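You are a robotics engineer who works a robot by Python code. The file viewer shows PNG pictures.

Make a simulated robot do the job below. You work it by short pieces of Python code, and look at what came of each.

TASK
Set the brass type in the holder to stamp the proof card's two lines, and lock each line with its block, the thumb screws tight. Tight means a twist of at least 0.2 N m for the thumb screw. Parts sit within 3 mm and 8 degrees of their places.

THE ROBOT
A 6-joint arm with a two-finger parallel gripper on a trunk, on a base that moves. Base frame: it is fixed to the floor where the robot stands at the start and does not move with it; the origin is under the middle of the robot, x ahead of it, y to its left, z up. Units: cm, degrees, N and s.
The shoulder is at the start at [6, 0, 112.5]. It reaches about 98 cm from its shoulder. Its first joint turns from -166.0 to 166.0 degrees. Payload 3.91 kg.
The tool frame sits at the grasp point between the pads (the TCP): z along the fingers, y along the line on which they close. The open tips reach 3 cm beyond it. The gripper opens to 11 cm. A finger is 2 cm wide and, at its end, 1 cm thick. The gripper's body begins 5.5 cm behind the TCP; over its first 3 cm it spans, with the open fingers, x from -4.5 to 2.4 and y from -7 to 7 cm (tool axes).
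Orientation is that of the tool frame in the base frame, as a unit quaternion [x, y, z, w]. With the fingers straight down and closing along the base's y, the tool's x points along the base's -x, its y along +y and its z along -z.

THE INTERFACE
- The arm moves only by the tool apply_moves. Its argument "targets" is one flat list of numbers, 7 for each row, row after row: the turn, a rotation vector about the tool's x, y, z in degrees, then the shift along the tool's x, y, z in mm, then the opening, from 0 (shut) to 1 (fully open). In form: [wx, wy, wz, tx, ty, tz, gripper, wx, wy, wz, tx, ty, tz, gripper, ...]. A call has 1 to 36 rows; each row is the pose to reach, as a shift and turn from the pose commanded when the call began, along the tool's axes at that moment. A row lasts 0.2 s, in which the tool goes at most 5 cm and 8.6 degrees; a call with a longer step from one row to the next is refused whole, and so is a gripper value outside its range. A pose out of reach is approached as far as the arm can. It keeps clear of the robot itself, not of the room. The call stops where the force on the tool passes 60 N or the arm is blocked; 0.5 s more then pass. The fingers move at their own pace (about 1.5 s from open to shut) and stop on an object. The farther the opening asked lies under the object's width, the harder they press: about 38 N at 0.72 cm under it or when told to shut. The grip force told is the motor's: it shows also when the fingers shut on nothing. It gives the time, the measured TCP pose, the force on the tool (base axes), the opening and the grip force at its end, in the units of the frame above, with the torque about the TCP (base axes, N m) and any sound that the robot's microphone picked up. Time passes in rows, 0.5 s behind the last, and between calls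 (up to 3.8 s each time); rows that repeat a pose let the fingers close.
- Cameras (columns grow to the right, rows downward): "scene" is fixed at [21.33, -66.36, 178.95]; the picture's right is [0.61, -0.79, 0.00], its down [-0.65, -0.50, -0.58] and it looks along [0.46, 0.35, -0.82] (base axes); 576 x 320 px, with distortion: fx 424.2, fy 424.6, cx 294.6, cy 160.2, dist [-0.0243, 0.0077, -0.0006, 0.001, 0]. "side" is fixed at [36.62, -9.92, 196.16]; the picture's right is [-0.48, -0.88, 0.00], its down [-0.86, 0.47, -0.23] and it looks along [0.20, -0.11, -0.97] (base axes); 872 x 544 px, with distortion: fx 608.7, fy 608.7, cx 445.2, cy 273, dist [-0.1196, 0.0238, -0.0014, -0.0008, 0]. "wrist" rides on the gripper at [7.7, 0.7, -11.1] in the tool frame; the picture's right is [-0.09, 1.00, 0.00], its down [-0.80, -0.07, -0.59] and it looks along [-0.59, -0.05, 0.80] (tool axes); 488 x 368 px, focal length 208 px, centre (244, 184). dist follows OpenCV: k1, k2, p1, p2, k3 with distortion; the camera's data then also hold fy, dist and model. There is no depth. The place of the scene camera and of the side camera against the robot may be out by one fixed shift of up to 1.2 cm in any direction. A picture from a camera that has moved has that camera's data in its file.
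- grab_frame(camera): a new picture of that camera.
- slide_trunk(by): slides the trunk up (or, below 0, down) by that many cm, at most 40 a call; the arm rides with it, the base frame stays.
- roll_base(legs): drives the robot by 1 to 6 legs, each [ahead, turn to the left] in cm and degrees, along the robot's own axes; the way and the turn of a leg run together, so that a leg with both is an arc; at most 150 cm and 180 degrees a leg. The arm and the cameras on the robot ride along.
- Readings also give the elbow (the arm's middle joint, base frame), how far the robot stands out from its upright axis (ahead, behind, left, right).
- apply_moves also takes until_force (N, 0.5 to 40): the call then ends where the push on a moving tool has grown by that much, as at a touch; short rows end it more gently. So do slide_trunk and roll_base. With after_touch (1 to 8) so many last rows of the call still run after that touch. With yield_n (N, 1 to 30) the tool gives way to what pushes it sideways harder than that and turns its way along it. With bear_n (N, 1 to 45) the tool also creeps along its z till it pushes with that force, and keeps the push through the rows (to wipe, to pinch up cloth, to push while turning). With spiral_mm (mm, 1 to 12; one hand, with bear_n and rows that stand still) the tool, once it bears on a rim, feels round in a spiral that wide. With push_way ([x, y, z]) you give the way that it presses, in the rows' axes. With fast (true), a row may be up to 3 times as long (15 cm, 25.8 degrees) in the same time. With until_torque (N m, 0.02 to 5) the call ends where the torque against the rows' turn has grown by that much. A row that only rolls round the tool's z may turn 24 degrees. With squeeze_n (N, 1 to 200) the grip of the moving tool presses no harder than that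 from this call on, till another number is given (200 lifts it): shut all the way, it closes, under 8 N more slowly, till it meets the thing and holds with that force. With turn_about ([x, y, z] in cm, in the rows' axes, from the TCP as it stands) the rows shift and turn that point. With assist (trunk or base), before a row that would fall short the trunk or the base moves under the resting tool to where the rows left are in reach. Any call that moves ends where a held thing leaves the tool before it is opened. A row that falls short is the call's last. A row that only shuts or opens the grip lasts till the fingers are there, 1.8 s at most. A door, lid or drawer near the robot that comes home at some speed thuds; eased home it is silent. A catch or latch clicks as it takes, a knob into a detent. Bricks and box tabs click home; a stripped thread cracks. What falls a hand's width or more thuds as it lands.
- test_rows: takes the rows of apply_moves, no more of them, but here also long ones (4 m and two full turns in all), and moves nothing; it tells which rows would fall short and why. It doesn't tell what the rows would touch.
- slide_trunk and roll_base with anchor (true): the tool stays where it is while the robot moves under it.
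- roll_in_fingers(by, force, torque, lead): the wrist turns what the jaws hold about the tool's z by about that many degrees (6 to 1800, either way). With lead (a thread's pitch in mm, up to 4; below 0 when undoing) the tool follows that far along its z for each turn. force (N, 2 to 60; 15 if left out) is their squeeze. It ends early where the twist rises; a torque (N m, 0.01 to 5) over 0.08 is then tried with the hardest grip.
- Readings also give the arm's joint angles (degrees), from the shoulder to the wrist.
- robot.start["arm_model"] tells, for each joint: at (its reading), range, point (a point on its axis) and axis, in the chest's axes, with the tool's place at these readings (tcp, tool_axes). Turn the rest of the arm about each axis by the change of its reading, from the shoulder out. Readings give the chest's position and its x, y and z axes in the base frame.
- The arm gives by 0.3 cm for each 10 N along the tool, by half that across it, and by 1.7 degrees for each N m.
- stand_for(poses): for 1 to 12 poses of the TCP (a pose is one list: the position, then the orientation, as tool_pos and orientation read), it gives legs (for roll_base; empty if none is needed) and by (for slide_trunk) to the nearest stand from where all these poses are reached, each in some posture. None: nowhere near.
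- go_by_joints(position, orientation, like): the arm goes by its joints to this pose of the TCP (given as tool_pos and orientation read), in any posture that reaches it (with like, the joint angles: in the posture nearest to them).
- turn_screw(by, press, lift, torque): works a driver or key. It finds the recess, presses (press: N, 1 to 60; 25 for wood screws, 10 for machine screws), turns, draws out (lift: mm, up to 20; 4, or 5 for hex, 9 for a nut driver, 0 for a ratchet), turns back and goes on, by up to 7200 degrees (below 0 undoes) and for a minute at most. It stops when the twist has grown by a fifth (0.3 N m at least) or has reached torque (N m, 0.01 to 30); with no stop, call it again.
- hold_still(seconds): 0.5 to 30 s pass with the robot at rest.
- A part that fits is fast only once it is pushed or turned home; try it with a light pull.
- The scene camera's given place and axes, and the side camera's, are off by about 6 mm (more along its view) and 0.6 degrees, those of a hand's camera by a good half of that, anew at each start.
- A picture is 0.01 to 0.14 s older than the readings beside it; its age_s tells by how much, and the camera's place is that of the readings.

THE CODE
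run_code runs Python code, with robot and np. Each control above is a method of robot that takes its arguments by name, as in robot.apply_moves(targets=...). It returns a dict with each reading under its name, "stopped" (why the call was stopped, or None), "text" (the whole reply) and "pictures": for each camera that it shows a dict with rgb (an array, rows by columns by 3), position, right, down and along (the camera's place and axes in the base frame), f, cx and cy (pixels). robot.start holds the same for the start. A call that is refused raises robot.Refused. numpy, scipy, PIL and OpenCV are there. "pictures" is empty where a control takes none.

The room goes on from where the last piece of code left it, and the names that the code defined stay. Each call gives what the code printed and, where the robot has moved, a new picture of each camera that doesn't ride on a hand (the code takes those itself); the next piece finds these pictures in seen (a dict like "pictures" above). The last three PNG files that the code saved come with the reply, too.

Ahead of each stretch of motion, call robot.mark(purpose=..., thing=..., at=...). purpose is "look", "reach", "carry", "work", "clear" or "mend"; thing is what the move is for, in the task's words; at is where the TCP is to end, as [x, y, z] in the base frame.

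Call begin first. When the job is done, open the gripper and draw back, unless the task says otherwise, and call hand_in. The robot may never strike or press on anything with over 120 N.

Request:
begin()

```text
The code runs in /workdir/runs/start0.
time: 0.0
tool_pos: [31.21, -29.49, 117.96]
orientation: [0.0, 1.0, 0.0, 0.0]
force: [-0.7, 0.3, 0.8]
ft_torque: [0.02, 0.01, 0.0]
opening: 11.0
grip_force: 0.0
joint angles: [49.5, 0.8, 0.0, 117.1, 0.0, 62.1, -49.5]
elbow: [8.77, -3.33, 152.29]
trunk travel left (down, up): [-55.0, 6.0]
robot x, y, heading: [0.02, 0.07, -0.1]
stands out: [36.8, 26.0, 26.3, 36.5]
chest position: [0.05, -0.09, 112.43]
chest axes: [[1.0, 0.0001, 0.0], [-0.0001, 1.0, 0.0], [0.0, 0.0, 1.0]]
at 0 s; pictures: scene, side
```

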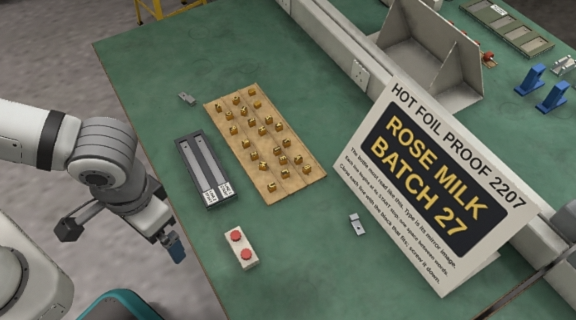

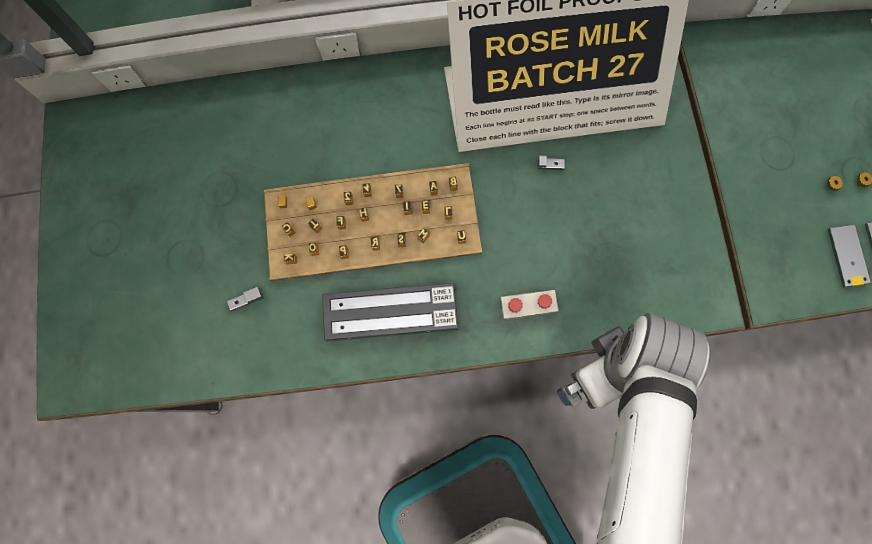

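```python
import cv2, json
from PIL import Image
print(robot.start.keys())
for k,v in robot.start.items():
    if k!='pictures': print(k, v)
for c,p in robot.start['pictures'].items():
    print(c, {k:v for k,v in p.items() if k!='rgb'}, p['rgb'].shape)
def crop(img,x0,y0,x1,y1,s,name):
    im=Image.fromarray(img[y0:y1,x0:x1]).resize(((x1-x0)*s,(y1-y0)*s),Image.BICUBIC); im.save(name)
S=robot.start['pictures']
crop(S['side']['rgb'],215,140,585,350,4,'a.png')
crop(S['scene']['rgb'],160,60,400,290,5,'b.png')
w=robot.grab_frame(camera='wrist')
print(w.keys())
p=w['pictures']['wrist']
print({k:v for k,v in p.items() if k!='rgb'})
crop(p['rgb'],0,0,488,368,2,'c.png')
```

```text
dict_keys(['stopped', 'text', 'time', 'tool_pos', 'orientation', 'force', 'ft_torque', 'opening', 'grip_force', 'joint angles', 'elbow', 'trunk travel left (down, up)', 'robot x, y, heading', 'stands out', 'chest position', 'chest axes', 'pictures', 'arm_model'])
stopped None
text time: 0.0
tool_pos: [31.21, -29.49, 117.96]
orientation: [0.0, 1.0, 0.0, 0.0]
force: [-0.7, 0.3, 0.8]
ft_torque: [0.02, 0.01, 0.0]
opening: 11.0
grip_force: 0.0
joint angles: [49.5, 0.8, 0.0, 117.1, 0.0, 62.1, -49.5]
elbow: [8.77, -3.33, 152.29]
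trunk travel left (down, up): [-55.0, 6.0]
robot x, y, heading: [0.02, 0.07, -0.1]
stands out: [36.8, 26.0, 26.3, 36.5]
chest position: [0.05, -0.09, 112.43]
chest axes: [[1.0, 0.0001, 0.0], [-0.0001, 1.0, 0.0], [0.0, 0.0, 1.0]]
time 0.0
tool_pos [31.21, -29.49, 117.96]
orientation [0.0, 1.0, 0.0, 0.0]
force [-0.7, 0.3, 0.8]
ft_torque [0.02, 0.01, 0.0]
opening 11.0
grip_force 0.0
joint angles [49.5, 0.8, 0.0, 117.1, 0.0, 62.1, -49.5]
elbow [8.77, -3.33, 152.29]
trunk travel left (down, up) [-55.0, 6.0]
robot x, y, heading [0.02, 0.07, -0.1]
stands out [36.8, 26.0, 26.3, 36.5]
chest position [0.05, -0.09, 112.43]
chest axes [[1.0, 0.0001, 0.0], [-0.0001, 1.0, 0.0], [0.0, 0.0, 1.0]]
arm_model {'at': [49.5, 0.79, 0.0, 117.13, 0.0, 62.07, -49.5], 'range': [[-164.0, 164.0], [-84.0, 118.0], [0.0, 0.0], [2.0, 147.0], [-164.0, 164.0], [-115.0, 115.0], [-172.0, 172.0]], 'point': [[6.0, 0.0, -15.98], [6.0, 0.0, 0.02], [6.1, -0.13, 12.01], [8.81, -3.29, 39.96], [16.75, -12.6, 37.75], [31.19, -29.5, 25.97], [31.19, -29.5, 18.97]], 'axis': [[0.0, 0.0, -1.0], [0.7604, 0.6494, 0.0], [0.0, 0.0, 0.0], [0.7604, 0.6494, 0.0], [0.5738, -0.6719, -0.4683], [0.7604, 0.6495, 0.0], [0.0, -0.0001, -1.0]], 'slides': [False, False, False, False, False, False, False], 'tcp': [31.19, -29.5, 5.47], 'tool_axes': [[-1.0, -0.0001, 0.0], [-0.0001, 1.0, -0.0001], [0.0, -0.0001, -1.0]]}
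scene {'position': array([ 21.33, -66.36, 178.95]), 'right': array([ 0.612 , -0.7909,  0.    ]), 'down': array([-0.6458, -0.4997, -0.5773]), 'along': array([ 0.4566,  0.3533, -0.8165]), 'f': 424.2, 'cx': 294.6, 'cy': 160.2, 'fy': 424.6, 'dist': array([-0.0243,  0.0077, -0.0006,  0.001 ,  0.    ]), 'model': 'radial', 'age_s': 0.062} (320, 576, 3)
wrist {'position': array([ 23.65, -28.92, 129.04]), 'right': array([ 8.720e-02,  9.962e-01, -2.000e-04]), 'down': array([ 0.8012, -0.0701,  0.5942]), 'along': array([ 0.592 , -0.052 , -0.8043]), 'f': 208.4, 'cx': 244.0, 'cy': 184.0, 'age_s': 0.036} (368, 488, 3)
side {'position': array([ 36.62,  -9.92, 196.16]), 'right': array([-0.478 , -0.8784,  0.    ]), 'down': array([-0.8555,  0.4656, -0.2267]), 'along': array([ 0.1991, -0.1084, -0.974 ]), 'f': 608.7, 'cx': 445.2, 'cy': 273.0, 'fy': 608.7, 'dist': array([-0.1196,  0.0238, -0.0014, -0.0008,  0.    ]), 'model': 'radial', 'age_s': 0.102} (544, 872, 3)
dict_keys(['stopped', 'text', 'taken', 'pictures'])
{'position': array([ 23.65, -28.92, 129.04]), 'right': array([ 8.720e-02,  9.962e-01, -2.000e-04]), 'down': array([ 0.8012, -0.0701,  0.5942]), 'along': array([ 0.592 , -0.052 , -0.8043]), 'f': 208.4, 'cx': 244.0, 'cy': 184.0, 'age_s': 0.036}
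at 0 s; pictures: a.png, b.png, c.png
```

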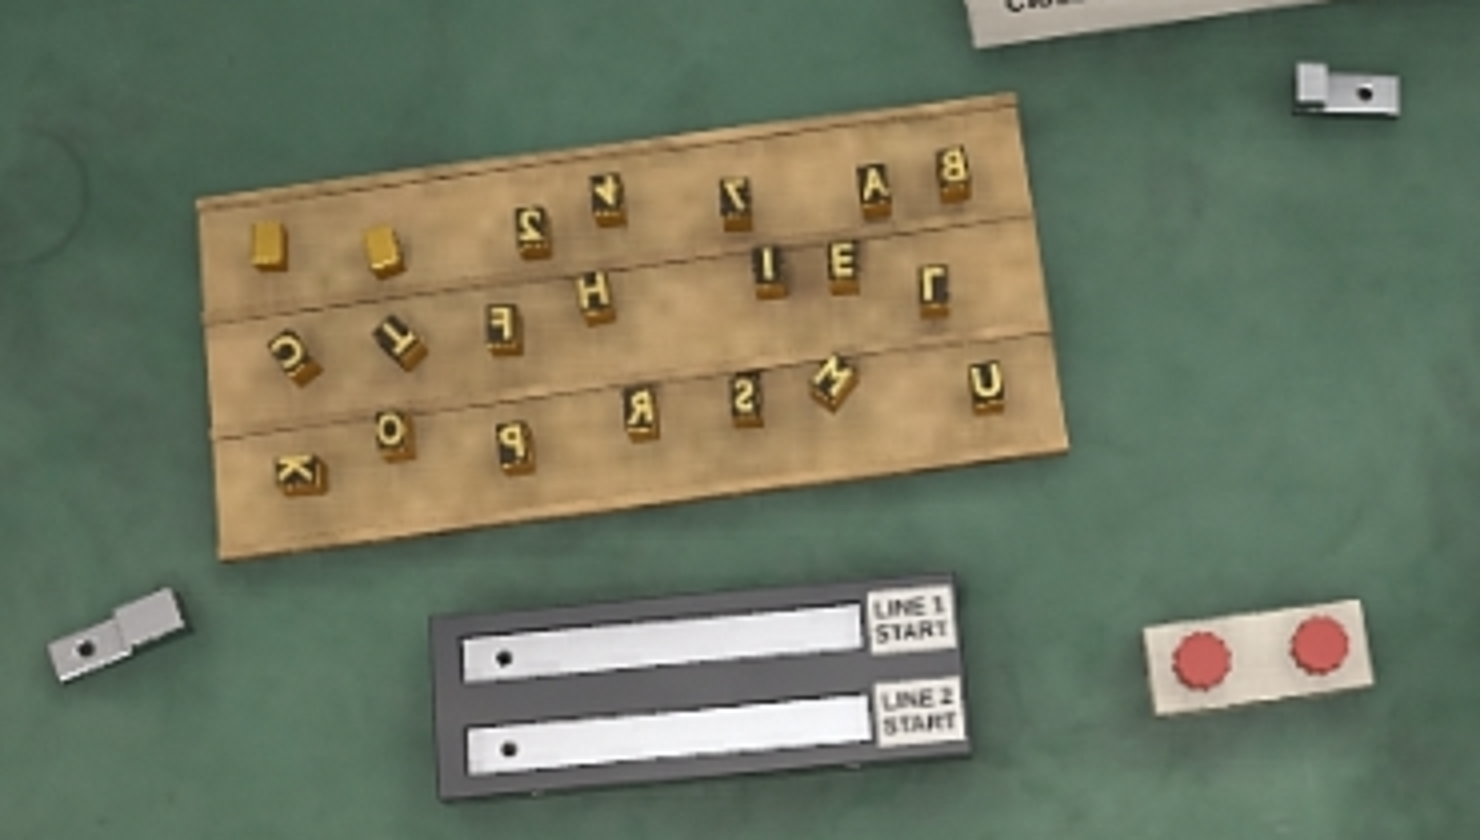

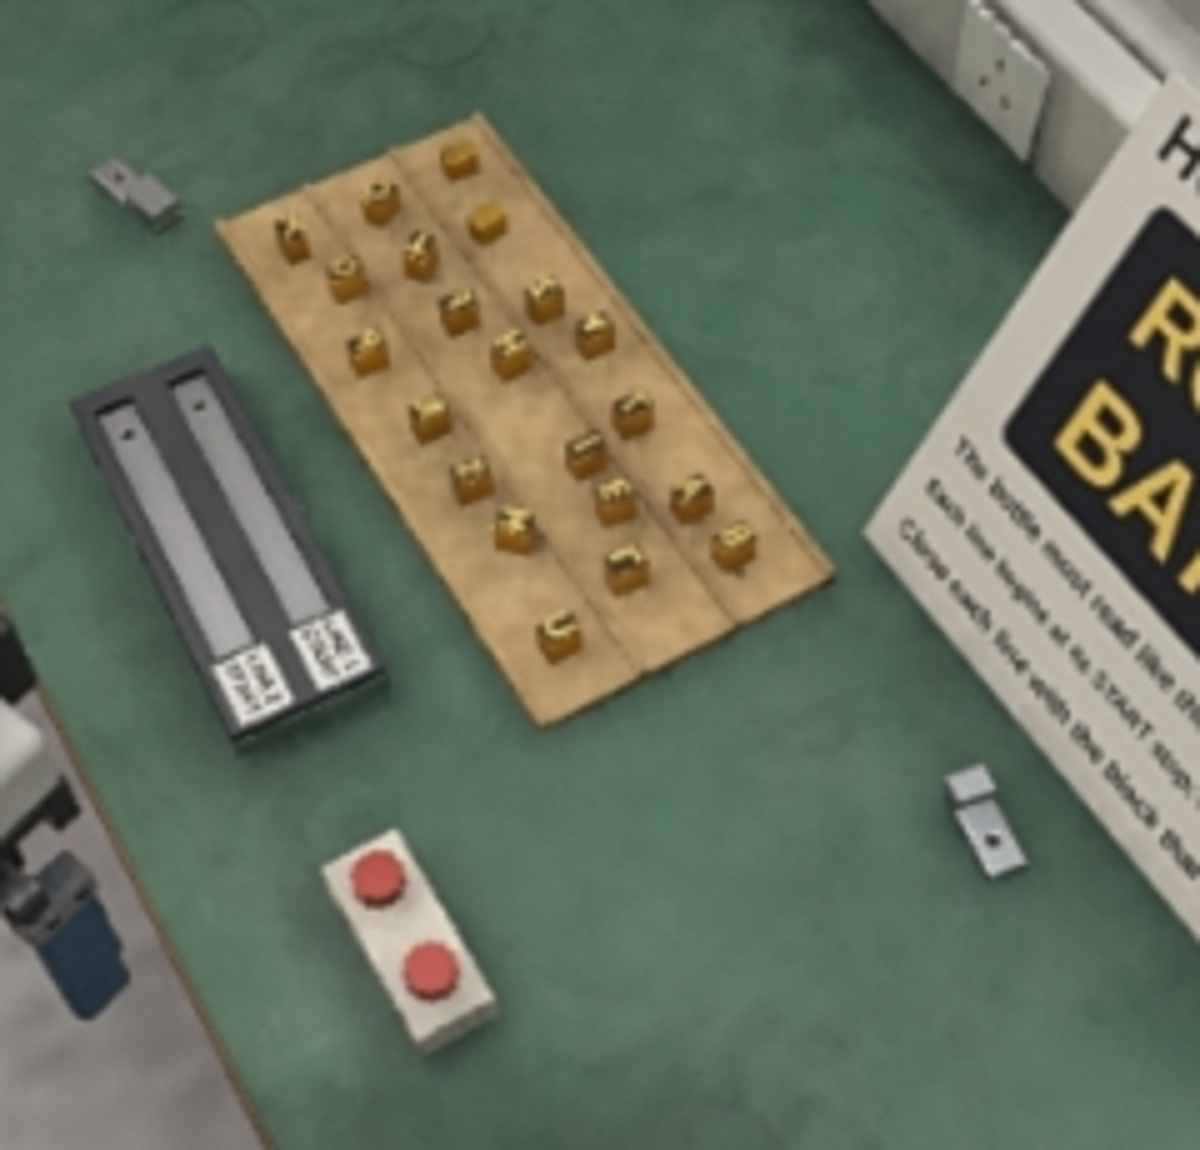

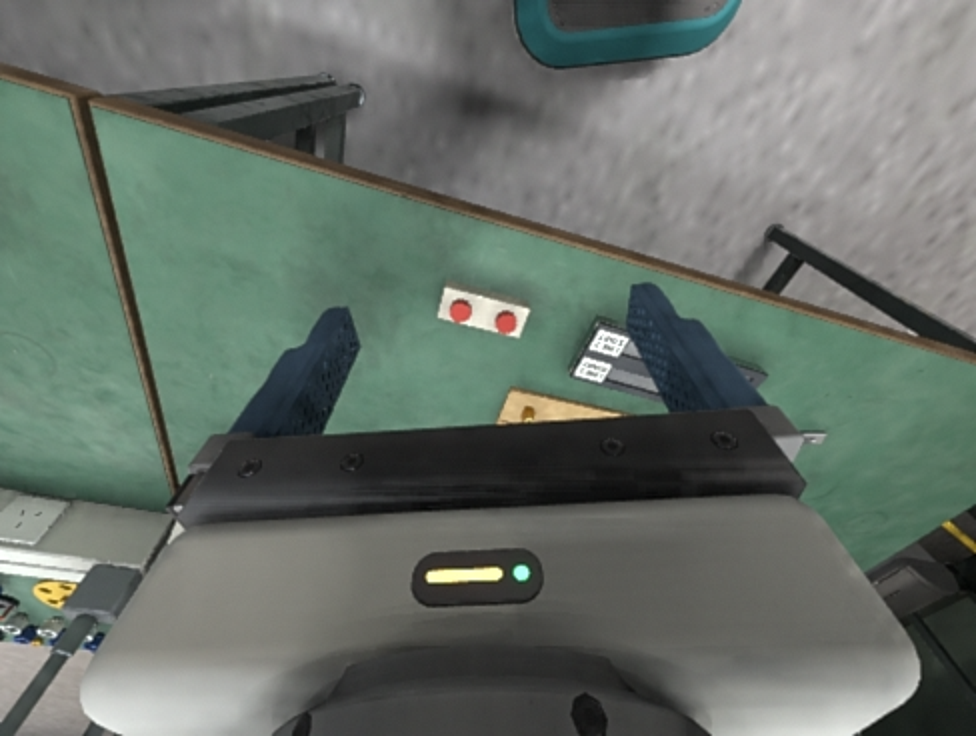

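```python
from scipy.spatial.transform import Rotation as Rot
from scipy.optimize import least_squares
np.set_printoptions(precision=3,suppress=True,linewidth=160)
def camR(p):
    R=np.array([p['right'],p['down'],p['along']],float)
    U,_,V=np.linalg.svd(R); return U@V
def Kof(p): return np.array([[p['f'],0,p['cx']],[0,p.get('fy',p['f']),p['cy']],[0,0,1.]])
def dist(p): return np.array(p.get('dist',np.zeros(5)),float)
def proj(p,X):
    X=np.atleast_2d(np.array(X,float)); Xc=(X-p['position'])@camR(p).T
    uv,_=cv2.projectPoints(Xc,np.zeros(3),np.zeros(3),Kof(p),dist(p)); return uv[:,0]
def ray(p,uv):
    n=cv2.undistortPoints(np.array(uv,float).reshape(-1,1,2),Kof(p),dist(p))[:,0]
    d=np.c_[n,np.ones(len(n))]@camR(p); return d/np.linalg.norm(d,axis=1)[:,None]
def onz(p,uv,z):
    d=ray(p,uv); t=(z-p['position'][2])/d[:,2]; return p['position']+d*t[:,None]
def tri(obs):
    A=np.zeros((3,3));b=np.zeros(3)
    for p,uv in obs:
        d=ray(p,uv)[0];M=np.eye(3)-np.outer(d,d);A+=M;b+=M@p['position']
    X=np.linalg.solve(A,b)
    return X,[ (proj(p,X)[0]-uv).round(1) for p,uv in obs]
SD=S['side'];SC=S['scene'];W0=p
sd=lambda x,y:np.array([215+(x+.5)/4-.5,140+(y+.5)/4-.5])
sc=lambda x,y:np.array([160+(x+.5)/5-.5,60+(y+.5)/5-.5])
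wr=lambda x,y:np.array([(x+.5)/2-.5,(y+.5)/2-.5])
F={'hole1':((504,658),(198,405)),'hole2':((509,749),(128,434)),'scrA':((1201,660),(378,877)),'scrB':((1320,644),(431,969)),
'blkShole':((1365,93),(993,840)),'blkLhole':((87,649),(119,177)),
'trayFL':((197,200),(479,115)),'trayFR':((1016,94),(835,572)),'trayNR':((1069,449),(543,725)),'trayNL':((220,560),(217,224)),
'holdFL':((430,618),(208,346)),'holdFR':((954,573),(385,672)),'holdNR':((970,752),(238,738)),'holdNL':((440,797),(72,402)),
'U':((986,380),(559,625)),'B':((953,165),(734,535)),'sp1':((267,240),(459,152)),'K':((296,469),(292,229))}
for k,(a,b) in F.items():
    X,e=tri([(SD,sd(*a)),(SC,sc(*b))]);print(k,X,e)
print(tri([(SD,sd(1201,660)),(SC,sc(378,877)),(W0,wr(506,321))]))
print(tri([(SD,sd(1320,644)),(SC,sc(431,969)),(W0,wr(460,310))]))
crop(SD['rgb'],440,0,700,160,5,'a.png')
crop(SD['rgb'],255,160,375,280,11,'b.png')
crop(SD['rgb'],365,155,485,275,11,'c.png')
```

```text
hole1 [62.187 -2.386 87.713] [array([0.6, 3.2]), array([ 1.8, -1.2])]
hole2 [58.428 -0.74  87.628] [array([0.6, 2.9]), array([ 1.7, -1.1])]
scrA [ 46.907 -29.788  89.347] [array([0.6, 2.9]), array([ 1.9, -1.4])]
scrB [ 44.96  -34.787  89.574] [array([0.6, 2.9]), array([ 1.9, -1.4])]
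blkShole [ 67.084 -50.899  87.338] [array([0.4, 3.9]), array([ 2.5, -1.9])]
blkLhole [72.138 14.68  86.473] [array([0.6, 3. ]), array([ 1.6, -1.1])]
trayFL [89.577  0.989 86.455] [array([0.6, 3.8]), array([ 1.9, -1.5])]
trayFR [ 75.034 -36.059  87.261] [array([0.5, 3.9]), array([ 2.3, -1.8])]
trayNR [ 58.665 -29.77   87.057] [array([0.5, 3. ]), array([ 1.8, -1.3])]
trayNL [73.05   7.373 86.367] [array([0.5, 2.8]), array([ 1.5, -1. ])]
holdFL [65.264 -0.263 88.276] [array([0.6, 3.4]), array([ 1.9, -1.3])]
holdFR [ 55.772 -22.116  88.212] [array([0.7, 3.4]), array([ 2.1, -1.5])]
holdNR [ 48.447 -18.89   88.126] [array([0.5, 2.5]), array([ 1.6, -1.1])]
holdNL [57.87   2.916 88.127] [array([0.6, 2.9]), array([ 1.6, -1.1])]
U [ 62.8   -27.609  89.152] [array([0.6, 3.5]), array([ 2.1, -1.6])]
B [ 72.621 -31.268  89.163] [array([0.5, 4.1]), array([ 2.3, -1.8])]
sp1 [85.302 -1.293 88.085] [array([0.6, 3.9]), array([ 1.9, -1.5])]
K [74.523  2.174 88.221] [array([0.6, 3.4]), array([ 1.8, -1.3])]
(array([ 46.951, -29.493,  88.924]), [array([-1.2,  3.9]), array([ 1.3, -1.4]), array([-2.1,  0.6])])
(array([ 45.053, -34.459,  89.004]), [array([-1.7,  3.9]), array([ 1.4, -1.5]), array([-2.6,  0.4])])
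at 0 s; pictures: a.png, b.png, c.png
```

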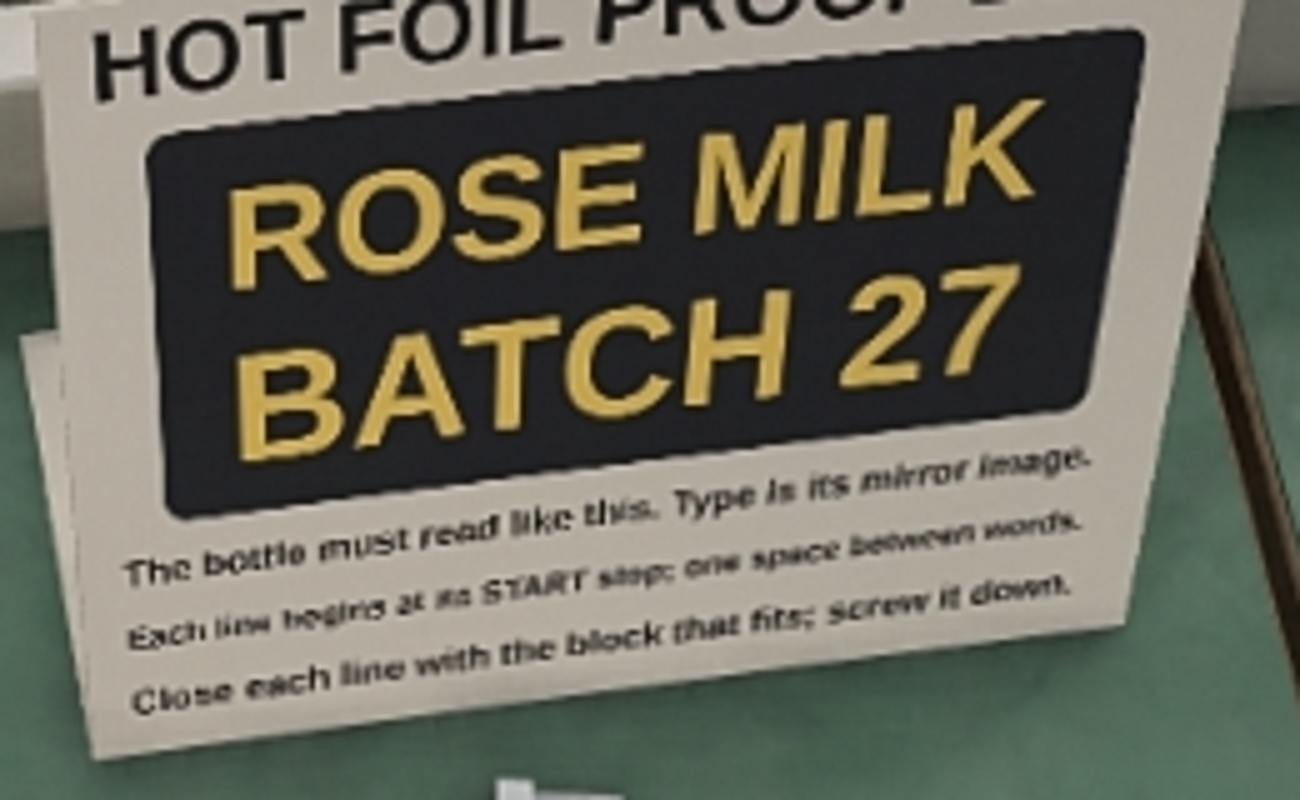

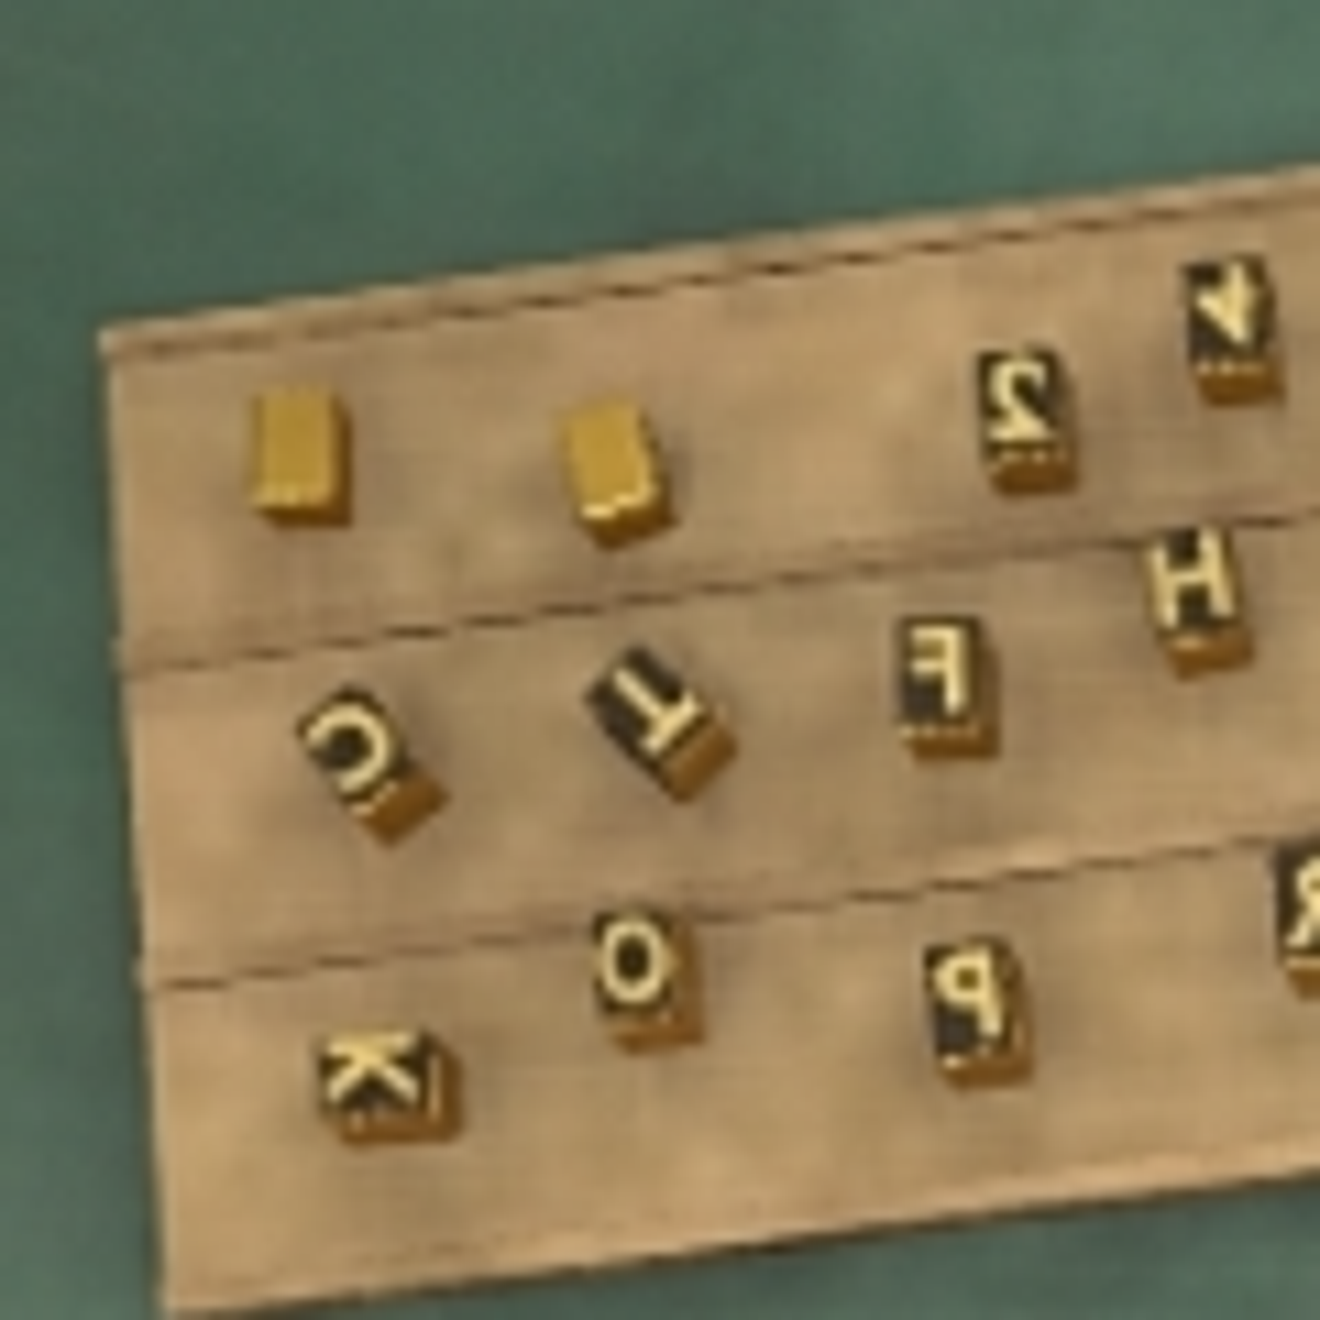

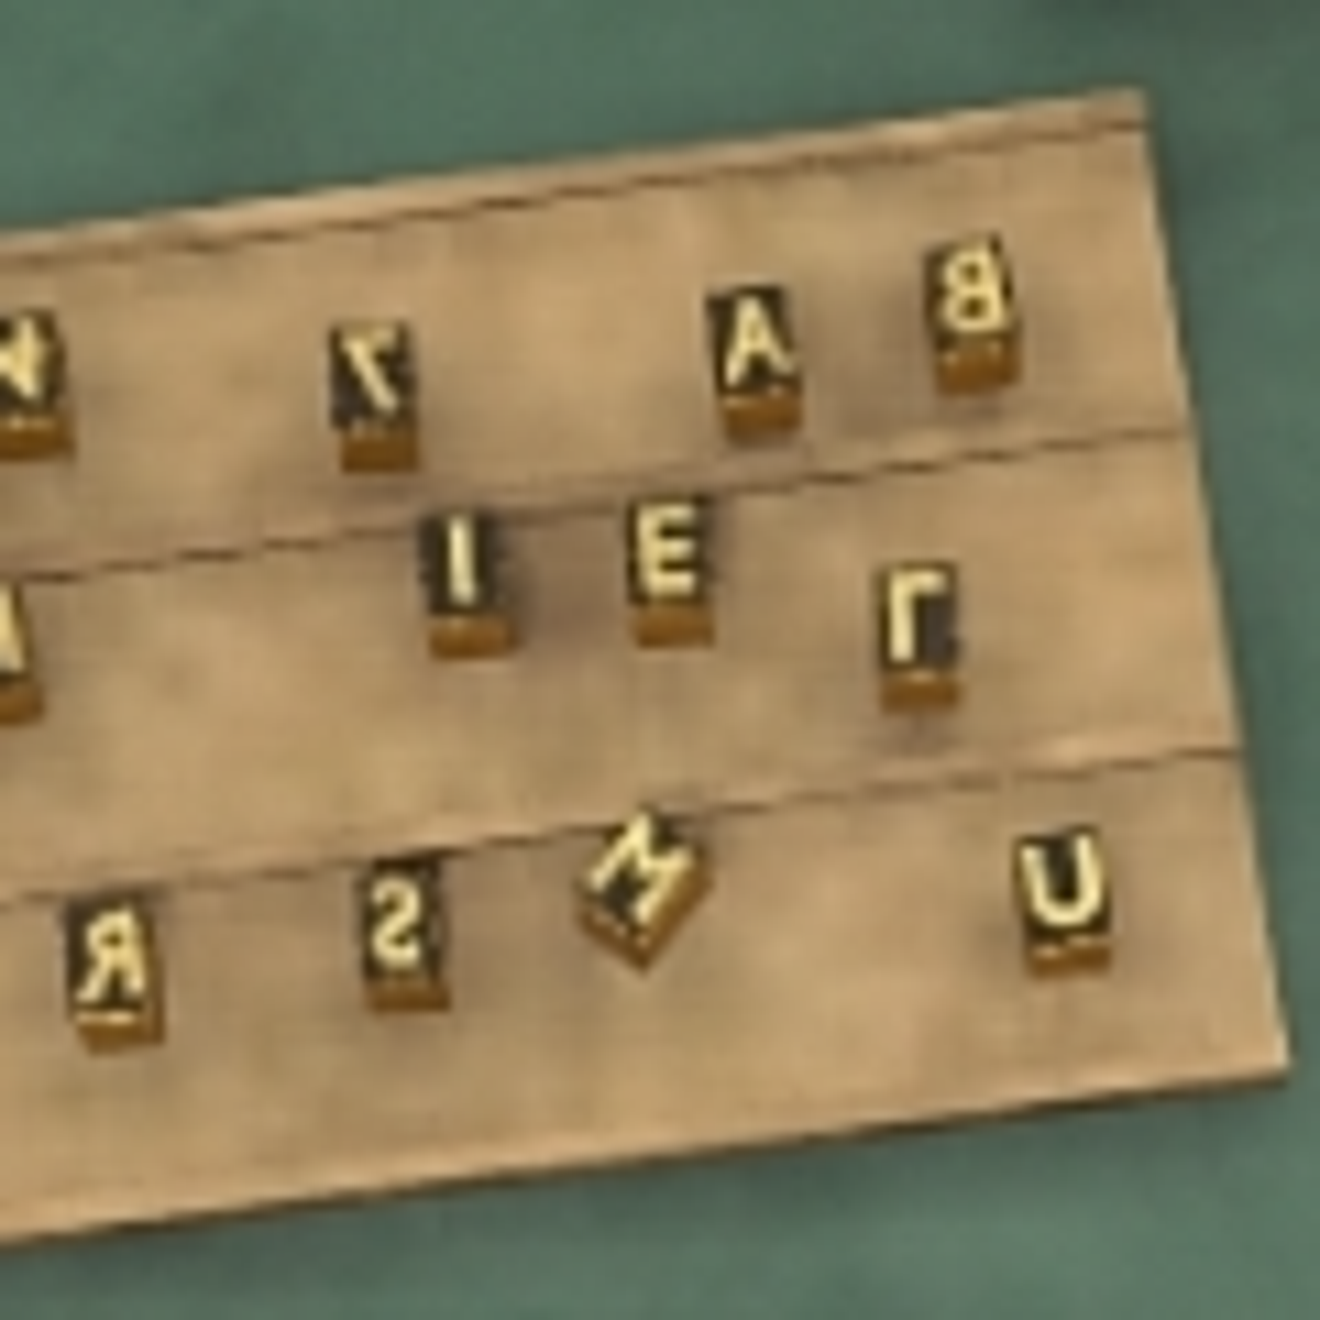

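```python
print('table edge',onz(SD,[(38,419),(400,375),(744,330)],86.5))
print('wrist edge',onz(W0,[wr(90,92),wr(500,212),wr(970,345)],86.5))
print('legs',onz(W0,[wr(356,97),wr(325,78),wr(775,232)],0))
print('base corners',onz(SD,[(500,436),(385,500),(570,540)],25))
print('card BL',tri([(SD,(458.3,151.4)),(SC,(332.5,166))]))
print('card BR',tri([(SD,(665,124.8)),(SC,(441,298))]))
print('plate TL',tri([(SD,(469.5,27.5)),(SC,(390.5,100))]))
print('plate TR',tri([(SD,(669,5)),(SC,(511,211))]))
print('plate BL',tri([(SD,(473.5,104)),(SC,(359,148))]))
print('card TL', 'ray',ray(SC,(391,75)))
def quat(psi):
    R=Rot.from_euler('z',psi,degrees=True)*Rot.from_quat([0,1,0,0]); return R.as_quat()
poses=[[85.3,-1.3,90.5,*quat(66.5)],[85.3,-1.3,97,*quat(66.5)],[67,-51,90,*quat(66.5)],[72,14.7,90,*quat(80)],[45,-34.8,92,*quat(66.5)],[58,-1,91,*quat(66.5)]]
print(robot.stand_for(poses=[list(map(float,q)) for q in poses])['text'])
crop(SC['rgb'],320,60,576,320,4,'a.png')
crop(SC['rgb'],168,122,248,216,12,'b.png')
crop(SD['rgb'],315,275,465,348,9,'c.png')
```

```text
table edge [[ 70.629  57.618  86.5  ]
 [ 46.449  -6.075  86.5  ]
 [ 22.72  -65.905  86.5  ]]
wrist edge [[ 22.835 -62.927  86.5  ]
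 [ 35.803 -28.845  86.5  ]
 [ 56.523  27.062  86.5  ]]
legs [[ 28.234 -63.911   0.   ]
 [ 23.576 -70.642   0.   ]
 [ 73.965  55.776   0.   ]]
base corners [[ 24.05  -20.22   25.   ]
 [ 24.008  15.444  25.   ]
 [ -9.356 -23.198  25.   ]]
card BL (array([ 78.364, -35.636,  86.691]), [array([0.4, 3.8]), array([ 2.2, -1.7])])
card BR (array([ 63.638, -74.237,  87.897]), [array([0.2, 4. ]), array([ 2.9, -2.2])])
plate TL (array([ 88.621, -42.886, 108.225]), [array([0.2, 5.8]), array([ 3.2, -2.7])])
plate TR (array([ 76.973, -75.528, 108.687]), [array([-0.3,  3.8]), array([ 2.8, -2. ])])
plate BL (array([ 81.901, -40.573,  95.092]), [array([0.4, 4.9]), array([ 2.8, -2.3])])
card TL ray [[ 0.694  0.262 -0.67 ]]
legs: [[0.0, -18.4], [23.72, 0.0], [0.0, 18.4]]
by: 0.0
at 0 s; pictures: scene, side, a.png, b.png, c.png
```

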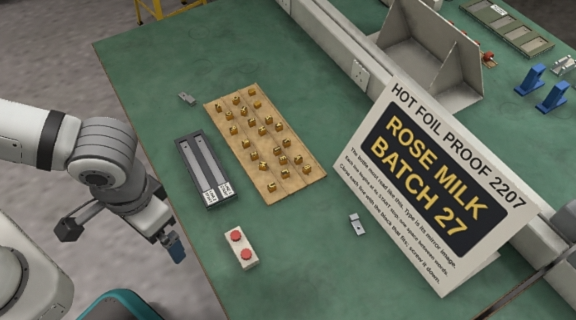

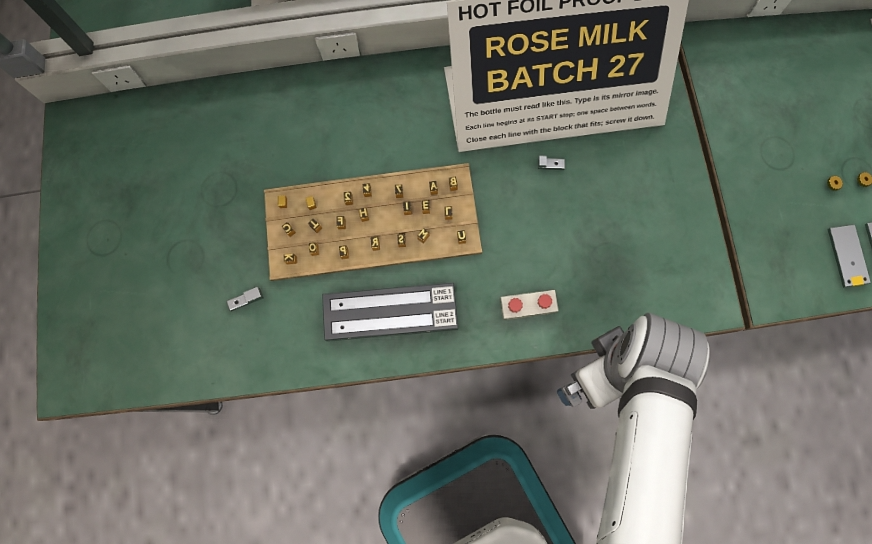

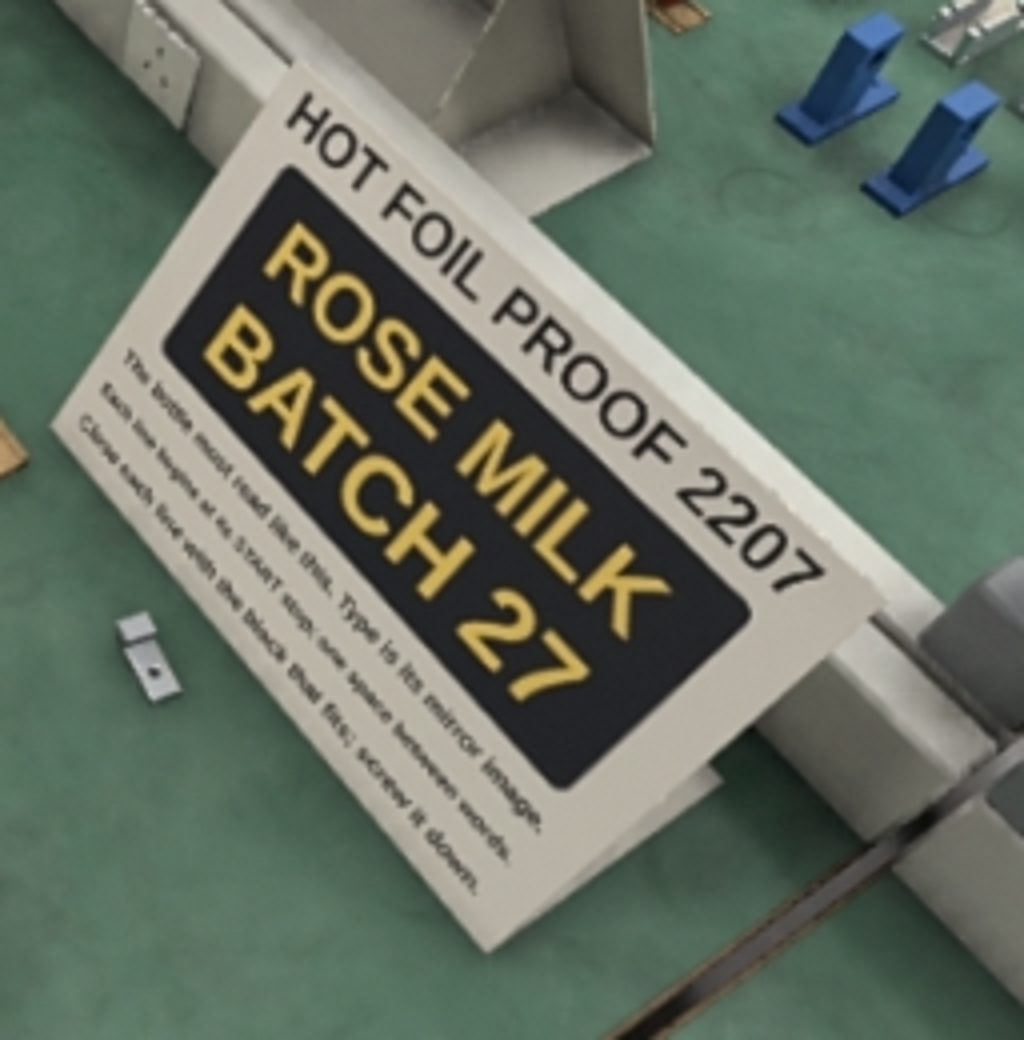

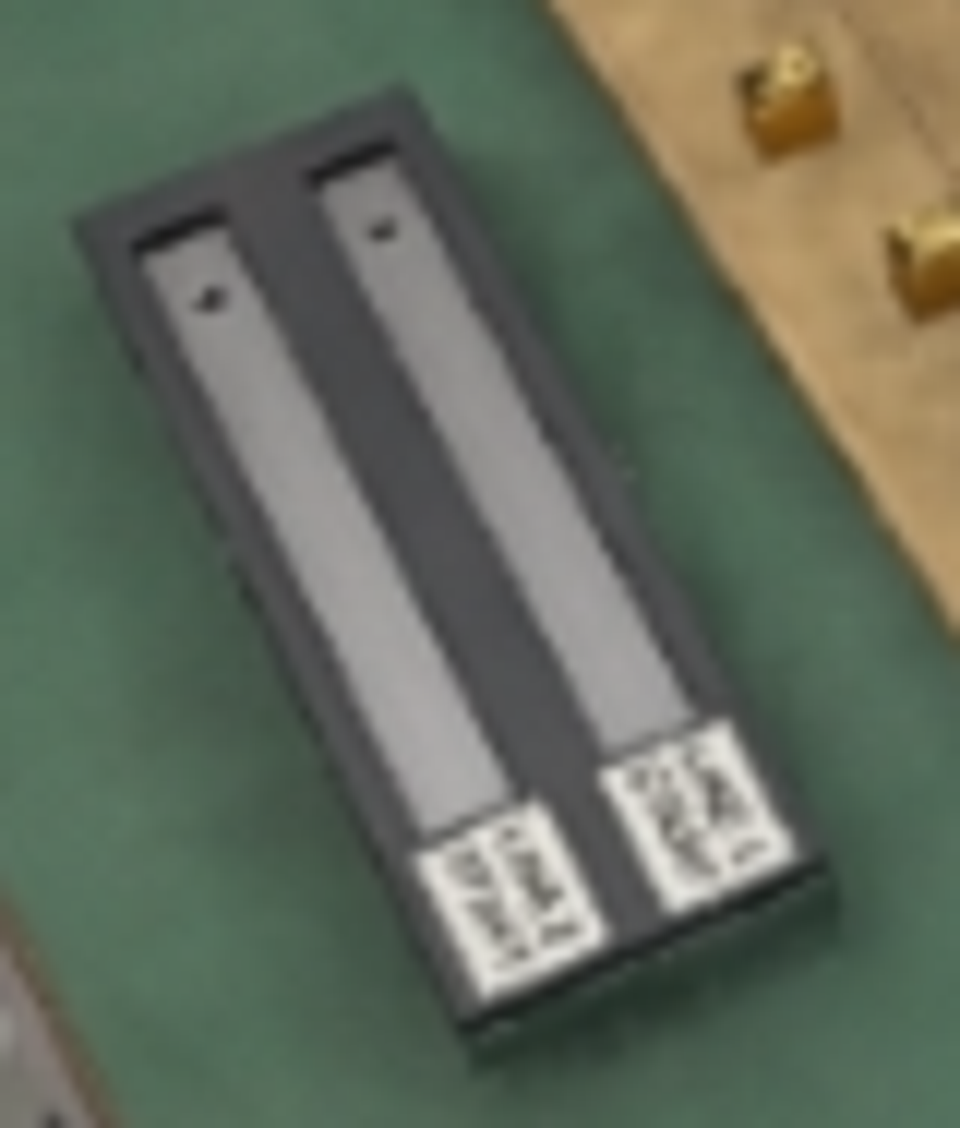

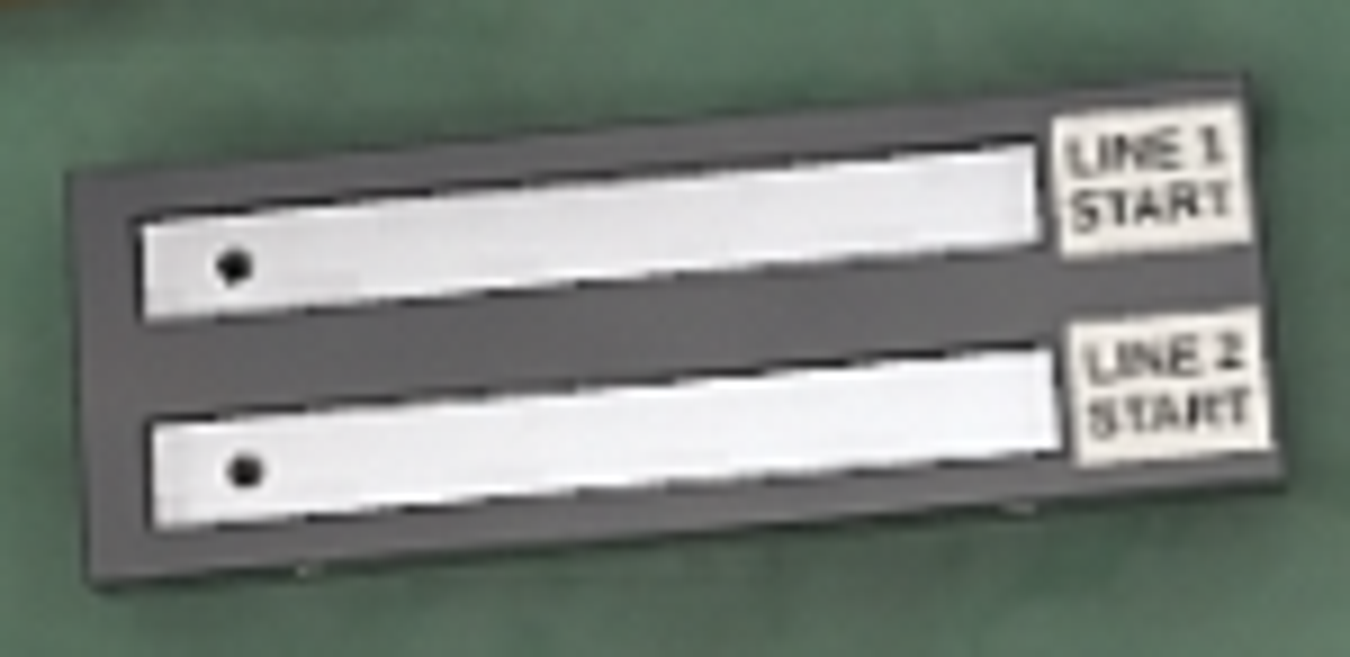

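```python
robot.mark(purpose='reach',thing='brass type R (stand at the bench)',at=[33.9,-41.0,118.0])
r=robot.roll_base(legs=[[15,-20]])
print(r['text'])
LOG=[]
def snap(tag):
    w=robot.grab_frame(camera='wrist')['pictures']['wrist']
    w['tp']=np.array(r['tool_pos'],float); w['q']=np.array(r['orientation'],float); w['tag']=tag; w['open']=r['opening']
    LOG.append(w); return w
W0['tp']=np.array(robot.start['tool_pos']);W0['q']=np.array(robot.start['orientation']);W0['tag']='start';LOG.append(W0)
w=snap('stand'); crop(w['rgb'],0,0,488,368,2,'a.png')
print({k:v for k,v in w.items() if k!='rgb'})
```

```text
time: 2.0
tool_pos: [34.58, -39.91, 117.88]
orientation: [0.171, 0.985, 0.0, 0.0]
force: [0.0, -0.4, 0.1]
ft_torque: [0.01, 0.02, 0.02]
opening: 11.0
grip_force: 0.1
joint angles: [49.4, 0.8, 0.0, 117.1, 0.0, 62.1, -49.5]
elbow: [22.7, -7.54, 152.59]
trunk travel left (down, up): [-55.0, 6.0]
robot x, y, heading: [15.39, -1.45, -19.6]
stands out: [36.8, 26.0, 26.3, 36.5]
chest position: [15.26, -1.54, 112.5]
chest axes: [[0.9416, -0.3368, 0.0004], [0.3368, 0.9416, 0.0001], [-0.0004, 0.0, 1.0]]
{'position': array([ 27.71, -36.76, 128.99]), 'right': array([ 0.418,  0.908, -0.   ]), 'down': array([ 0.73 , -0.336,  0.595]), 'along': array([ 0.54 , -0.249, -0.804]), 'f': 208.4, 'cx': 244.0, 'cy': 184.0, 'age_s': 0.052, 'tp': array([ 34.58, -39.91, 117.88]), 'q': array([0.171, 0.985, 0.   , 0.   ]), 'tag': 'stand', 'open': 11.0}
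at 2 s; pictures: scene, side, a.png
```

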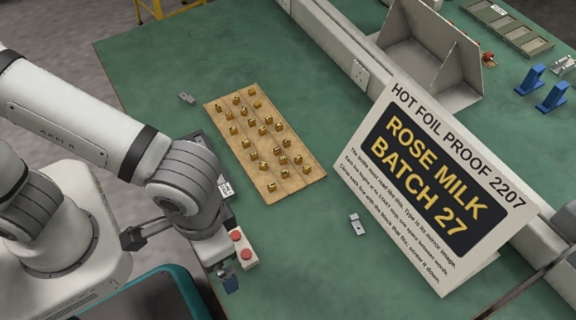

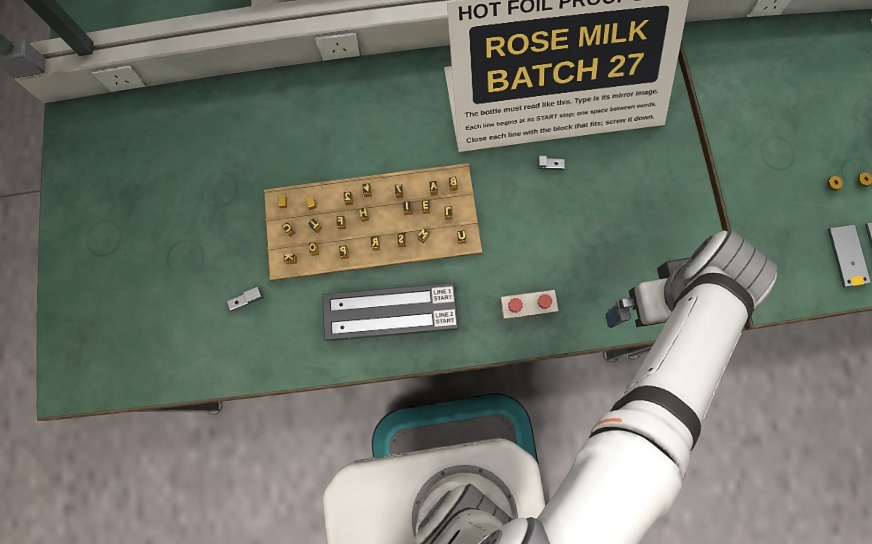

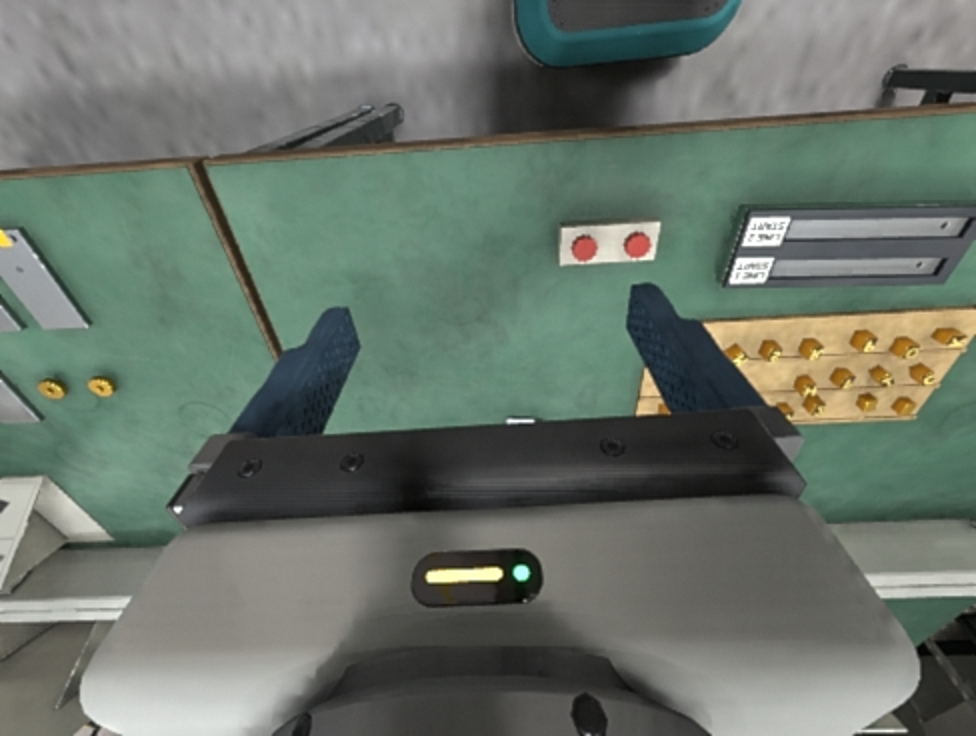

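```python
R0=Rot.from_quat([0,1,0,0])
def Rpsi(psi): return Rot.from_euler('z',psi,degrees=True)*R0
def psi_of(q):
    x=Rot.from_quat(q).as_matrix()[:,0]; return np.degrees(np.arctan2(-x[1],-x[0]))
STATE={'psi':-19.7,'open':11.0}
def cur():
    pos=np.array(r['tool_pos'],float); R=Rot.from_quat(r['orientation'])
    ps=psi_of(r['orientation']); ps+=360*round((STATE['psi']-ps)/360)
    return pos,R,ps
def plan(wps,vmax=20.,wmax=41.,acc=45.,blend=3.,vend=None):
    """wps: rows x,y,z,psi,open(cm); first is the start. smooth corners, ramped speed; samples each 0.2 s"""
    P=np.array(wps,float); D=[P[0]]
    def L(a,b): return max(np.linalg.norm(a[:3]-b[:3]),1e-6)
    def line(a,b):
        for t in np.linspace(0,1,60)[1:]: D.append(a+(b-a)*t)
    last=P[0]
    for i in range(1,len(P)-1):
        bl=blend[i-1] if np.ndim(blend) else blend
        fa=min(.5,bl/L(P[i],P[i-1])); fb=min(.5,bl/L(P[i],P[i+1]))
        a=P[i]+(P[i-1]-P[i])*fa; b=P[i]+(P[i+1]-P[i])*fb
        line(last,a)
        for t in np.linspace(0,1,40)[1:]: D.append((1-t)**2*a+2*t*(1-t)*P[i]+t*t*b)
        last=b
    line(last,P[-1]); D=np.array(D)
    ds=np.maximum(np.linalg.norm(np.diff(D[:,:3],axis=0),axis=1),np.abs(np.diff(D[:,3]))*vmax/wmax)+1e-7
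    s=np.r_[0,np.cumsum(ds)]
    v=np.minimum(vmax,np.minimum(np.sqrt(2*acc*s+1),np.sqrt(2*acc*.6*(s[-1]-s)+.5)))
    t=np.r_[0,np.cumsum(ds/((v[1:]+v[:-1])/2))]
    n=max(1,int(np.ceil(t[-1]/.2)))
    tt=np.linspace(0,t[-1],n+1)[1:]
    return np.c_[[np.interp(tt,t,D[:,k]) for k in range(5)]].T
def torows(pts,base=None):
    pos,R,ps=base if base is not None else cur()
    rows=[]; n=len(pts)
    tilt=Rpsi(ps).inv()*R   # what the hand leans now; faded out over the first rows
    for i,q in enumerate(pts):
        Rt=Rpsi(q[3]); rv=(R.inv()*Rt).as_rotvec(degrees=True)
        want=-(q[3]-ps)
        if abs(want)>150 and rv[2]*want<0: rv=rv*(1-360/np.linalg.norm(rv))
        rows+= [*rv,*(R.inv().apply(q[:3]-pos)*10),float(np.clip(q[4]/11.,0,1))]
    return [float(x) for x in rows]
def brief(r):
    return f"t={r['time']} pos={r['tool_pos']} psi={psi_of(r['orientation']):.2f} F={r['force']} T={r['ft_torque']} open={r['opening']} gf={r['grip_force']} stop={r['stopped']}"+(' SOUND '+str(r['sound']) if 'sound' in r else '')
def go(wps,show=True,kw={},**pk):
    global r
    pos,R,ps=cur()
    pts=plan([[*pos,ps,STATE['open']]]+[list(w) for w in wps],**pk)
    r=robot.apply_moves(targets=torows(pts),**kw)
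    STATE['psi']=pts[-1][3]; STATE['open']=pts[-1][4]
    if show: print(len(pts),'rows',brief(r))
    return r
print(plan([[34.58,-39.91,117.88,-19.7,11],[47,-28,103,30,6]]))
robot.mark(purpose='reach',thing='brass type R',at=[67.5,-12.0,92.0])
go([[47,-28,103,30,6]])
print(r['text'])
w=snap('way1'); crop(w['rgb'],0,0,488,230,3,'a.png')
go([[57,-14.5,99,62,3.4]])
w=snap('way2'); crop(w['rgb'],0,0,488,230,3,'b.png')
```

```text
[[ 35.125 -39.388 117.227 -17.52   10.781]
 [ 36.539 -38.031 115.532 -11.859  10.211]
 [ 38.527 -36.125 113.152  -3.907   9.411]
 [ 40.527 -34.207 110.755   4.099   8.606]
 [ 42.528 -32.288 108.358  12.105   7.8  ]
 [ 44.413 -30.48  106.099  19.65    7.041]
 [ 45.802 -29.149 104.436  25.204   6.482]
 [ 46.657 -28.329 103.411  28.628   6.138]
 [ 47.    -28.    103.     30.      6.   ]]
9 rows t=4.4 pos=[47.18, -27.9, 103.03] psi=30.02 F=[-0.2, -0.8, -0.6] T=[-0.03, 0.0, 0.01] open=6.43 gf=0.0 stop=None
time: 4.4
tool_pos: [47.18, -27.9, 103.03]
orientation: [-0.259, 0.966, -0.001, 0.001]
force: [-0.2, -0.8, -0.6]
ft_torque: [-0.03, 0.0, 0.01]
opening: 6.43
grip_force: 0.0
joint angles: [23.2, 10.2, 0.0, 133.6, 0.0, 36.1, -72.9]
elbow: [28.53, -10.99, 151.16]
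joints allow a turn about the tool's z of: [240.0, -100.0]
trunk travel left (down, up): [-55.0, 6.0]
robot x, y, heading: [15.39, -1.45, -19.6]
stands out: [44.7, 26.0, 26.3, 26.3]
chest position: [15.31, -1.53, 112.49]
chest axes: [[0.9416, -0.3369, -0.0001], [0.3369, 0.9416, -0.0001], [0.0001, 0.0, 1.0]]
8 rows t=6.4 pos=[56.86, -14.62, 99.14] psi=62.10 F=[0.3, 0.8, -0.4] T=[-0.01, 0.05, 0.01] open=3.43 gf=0.0 stop=None
at 6 s; pictures: scene, side, a.png, b.png
```

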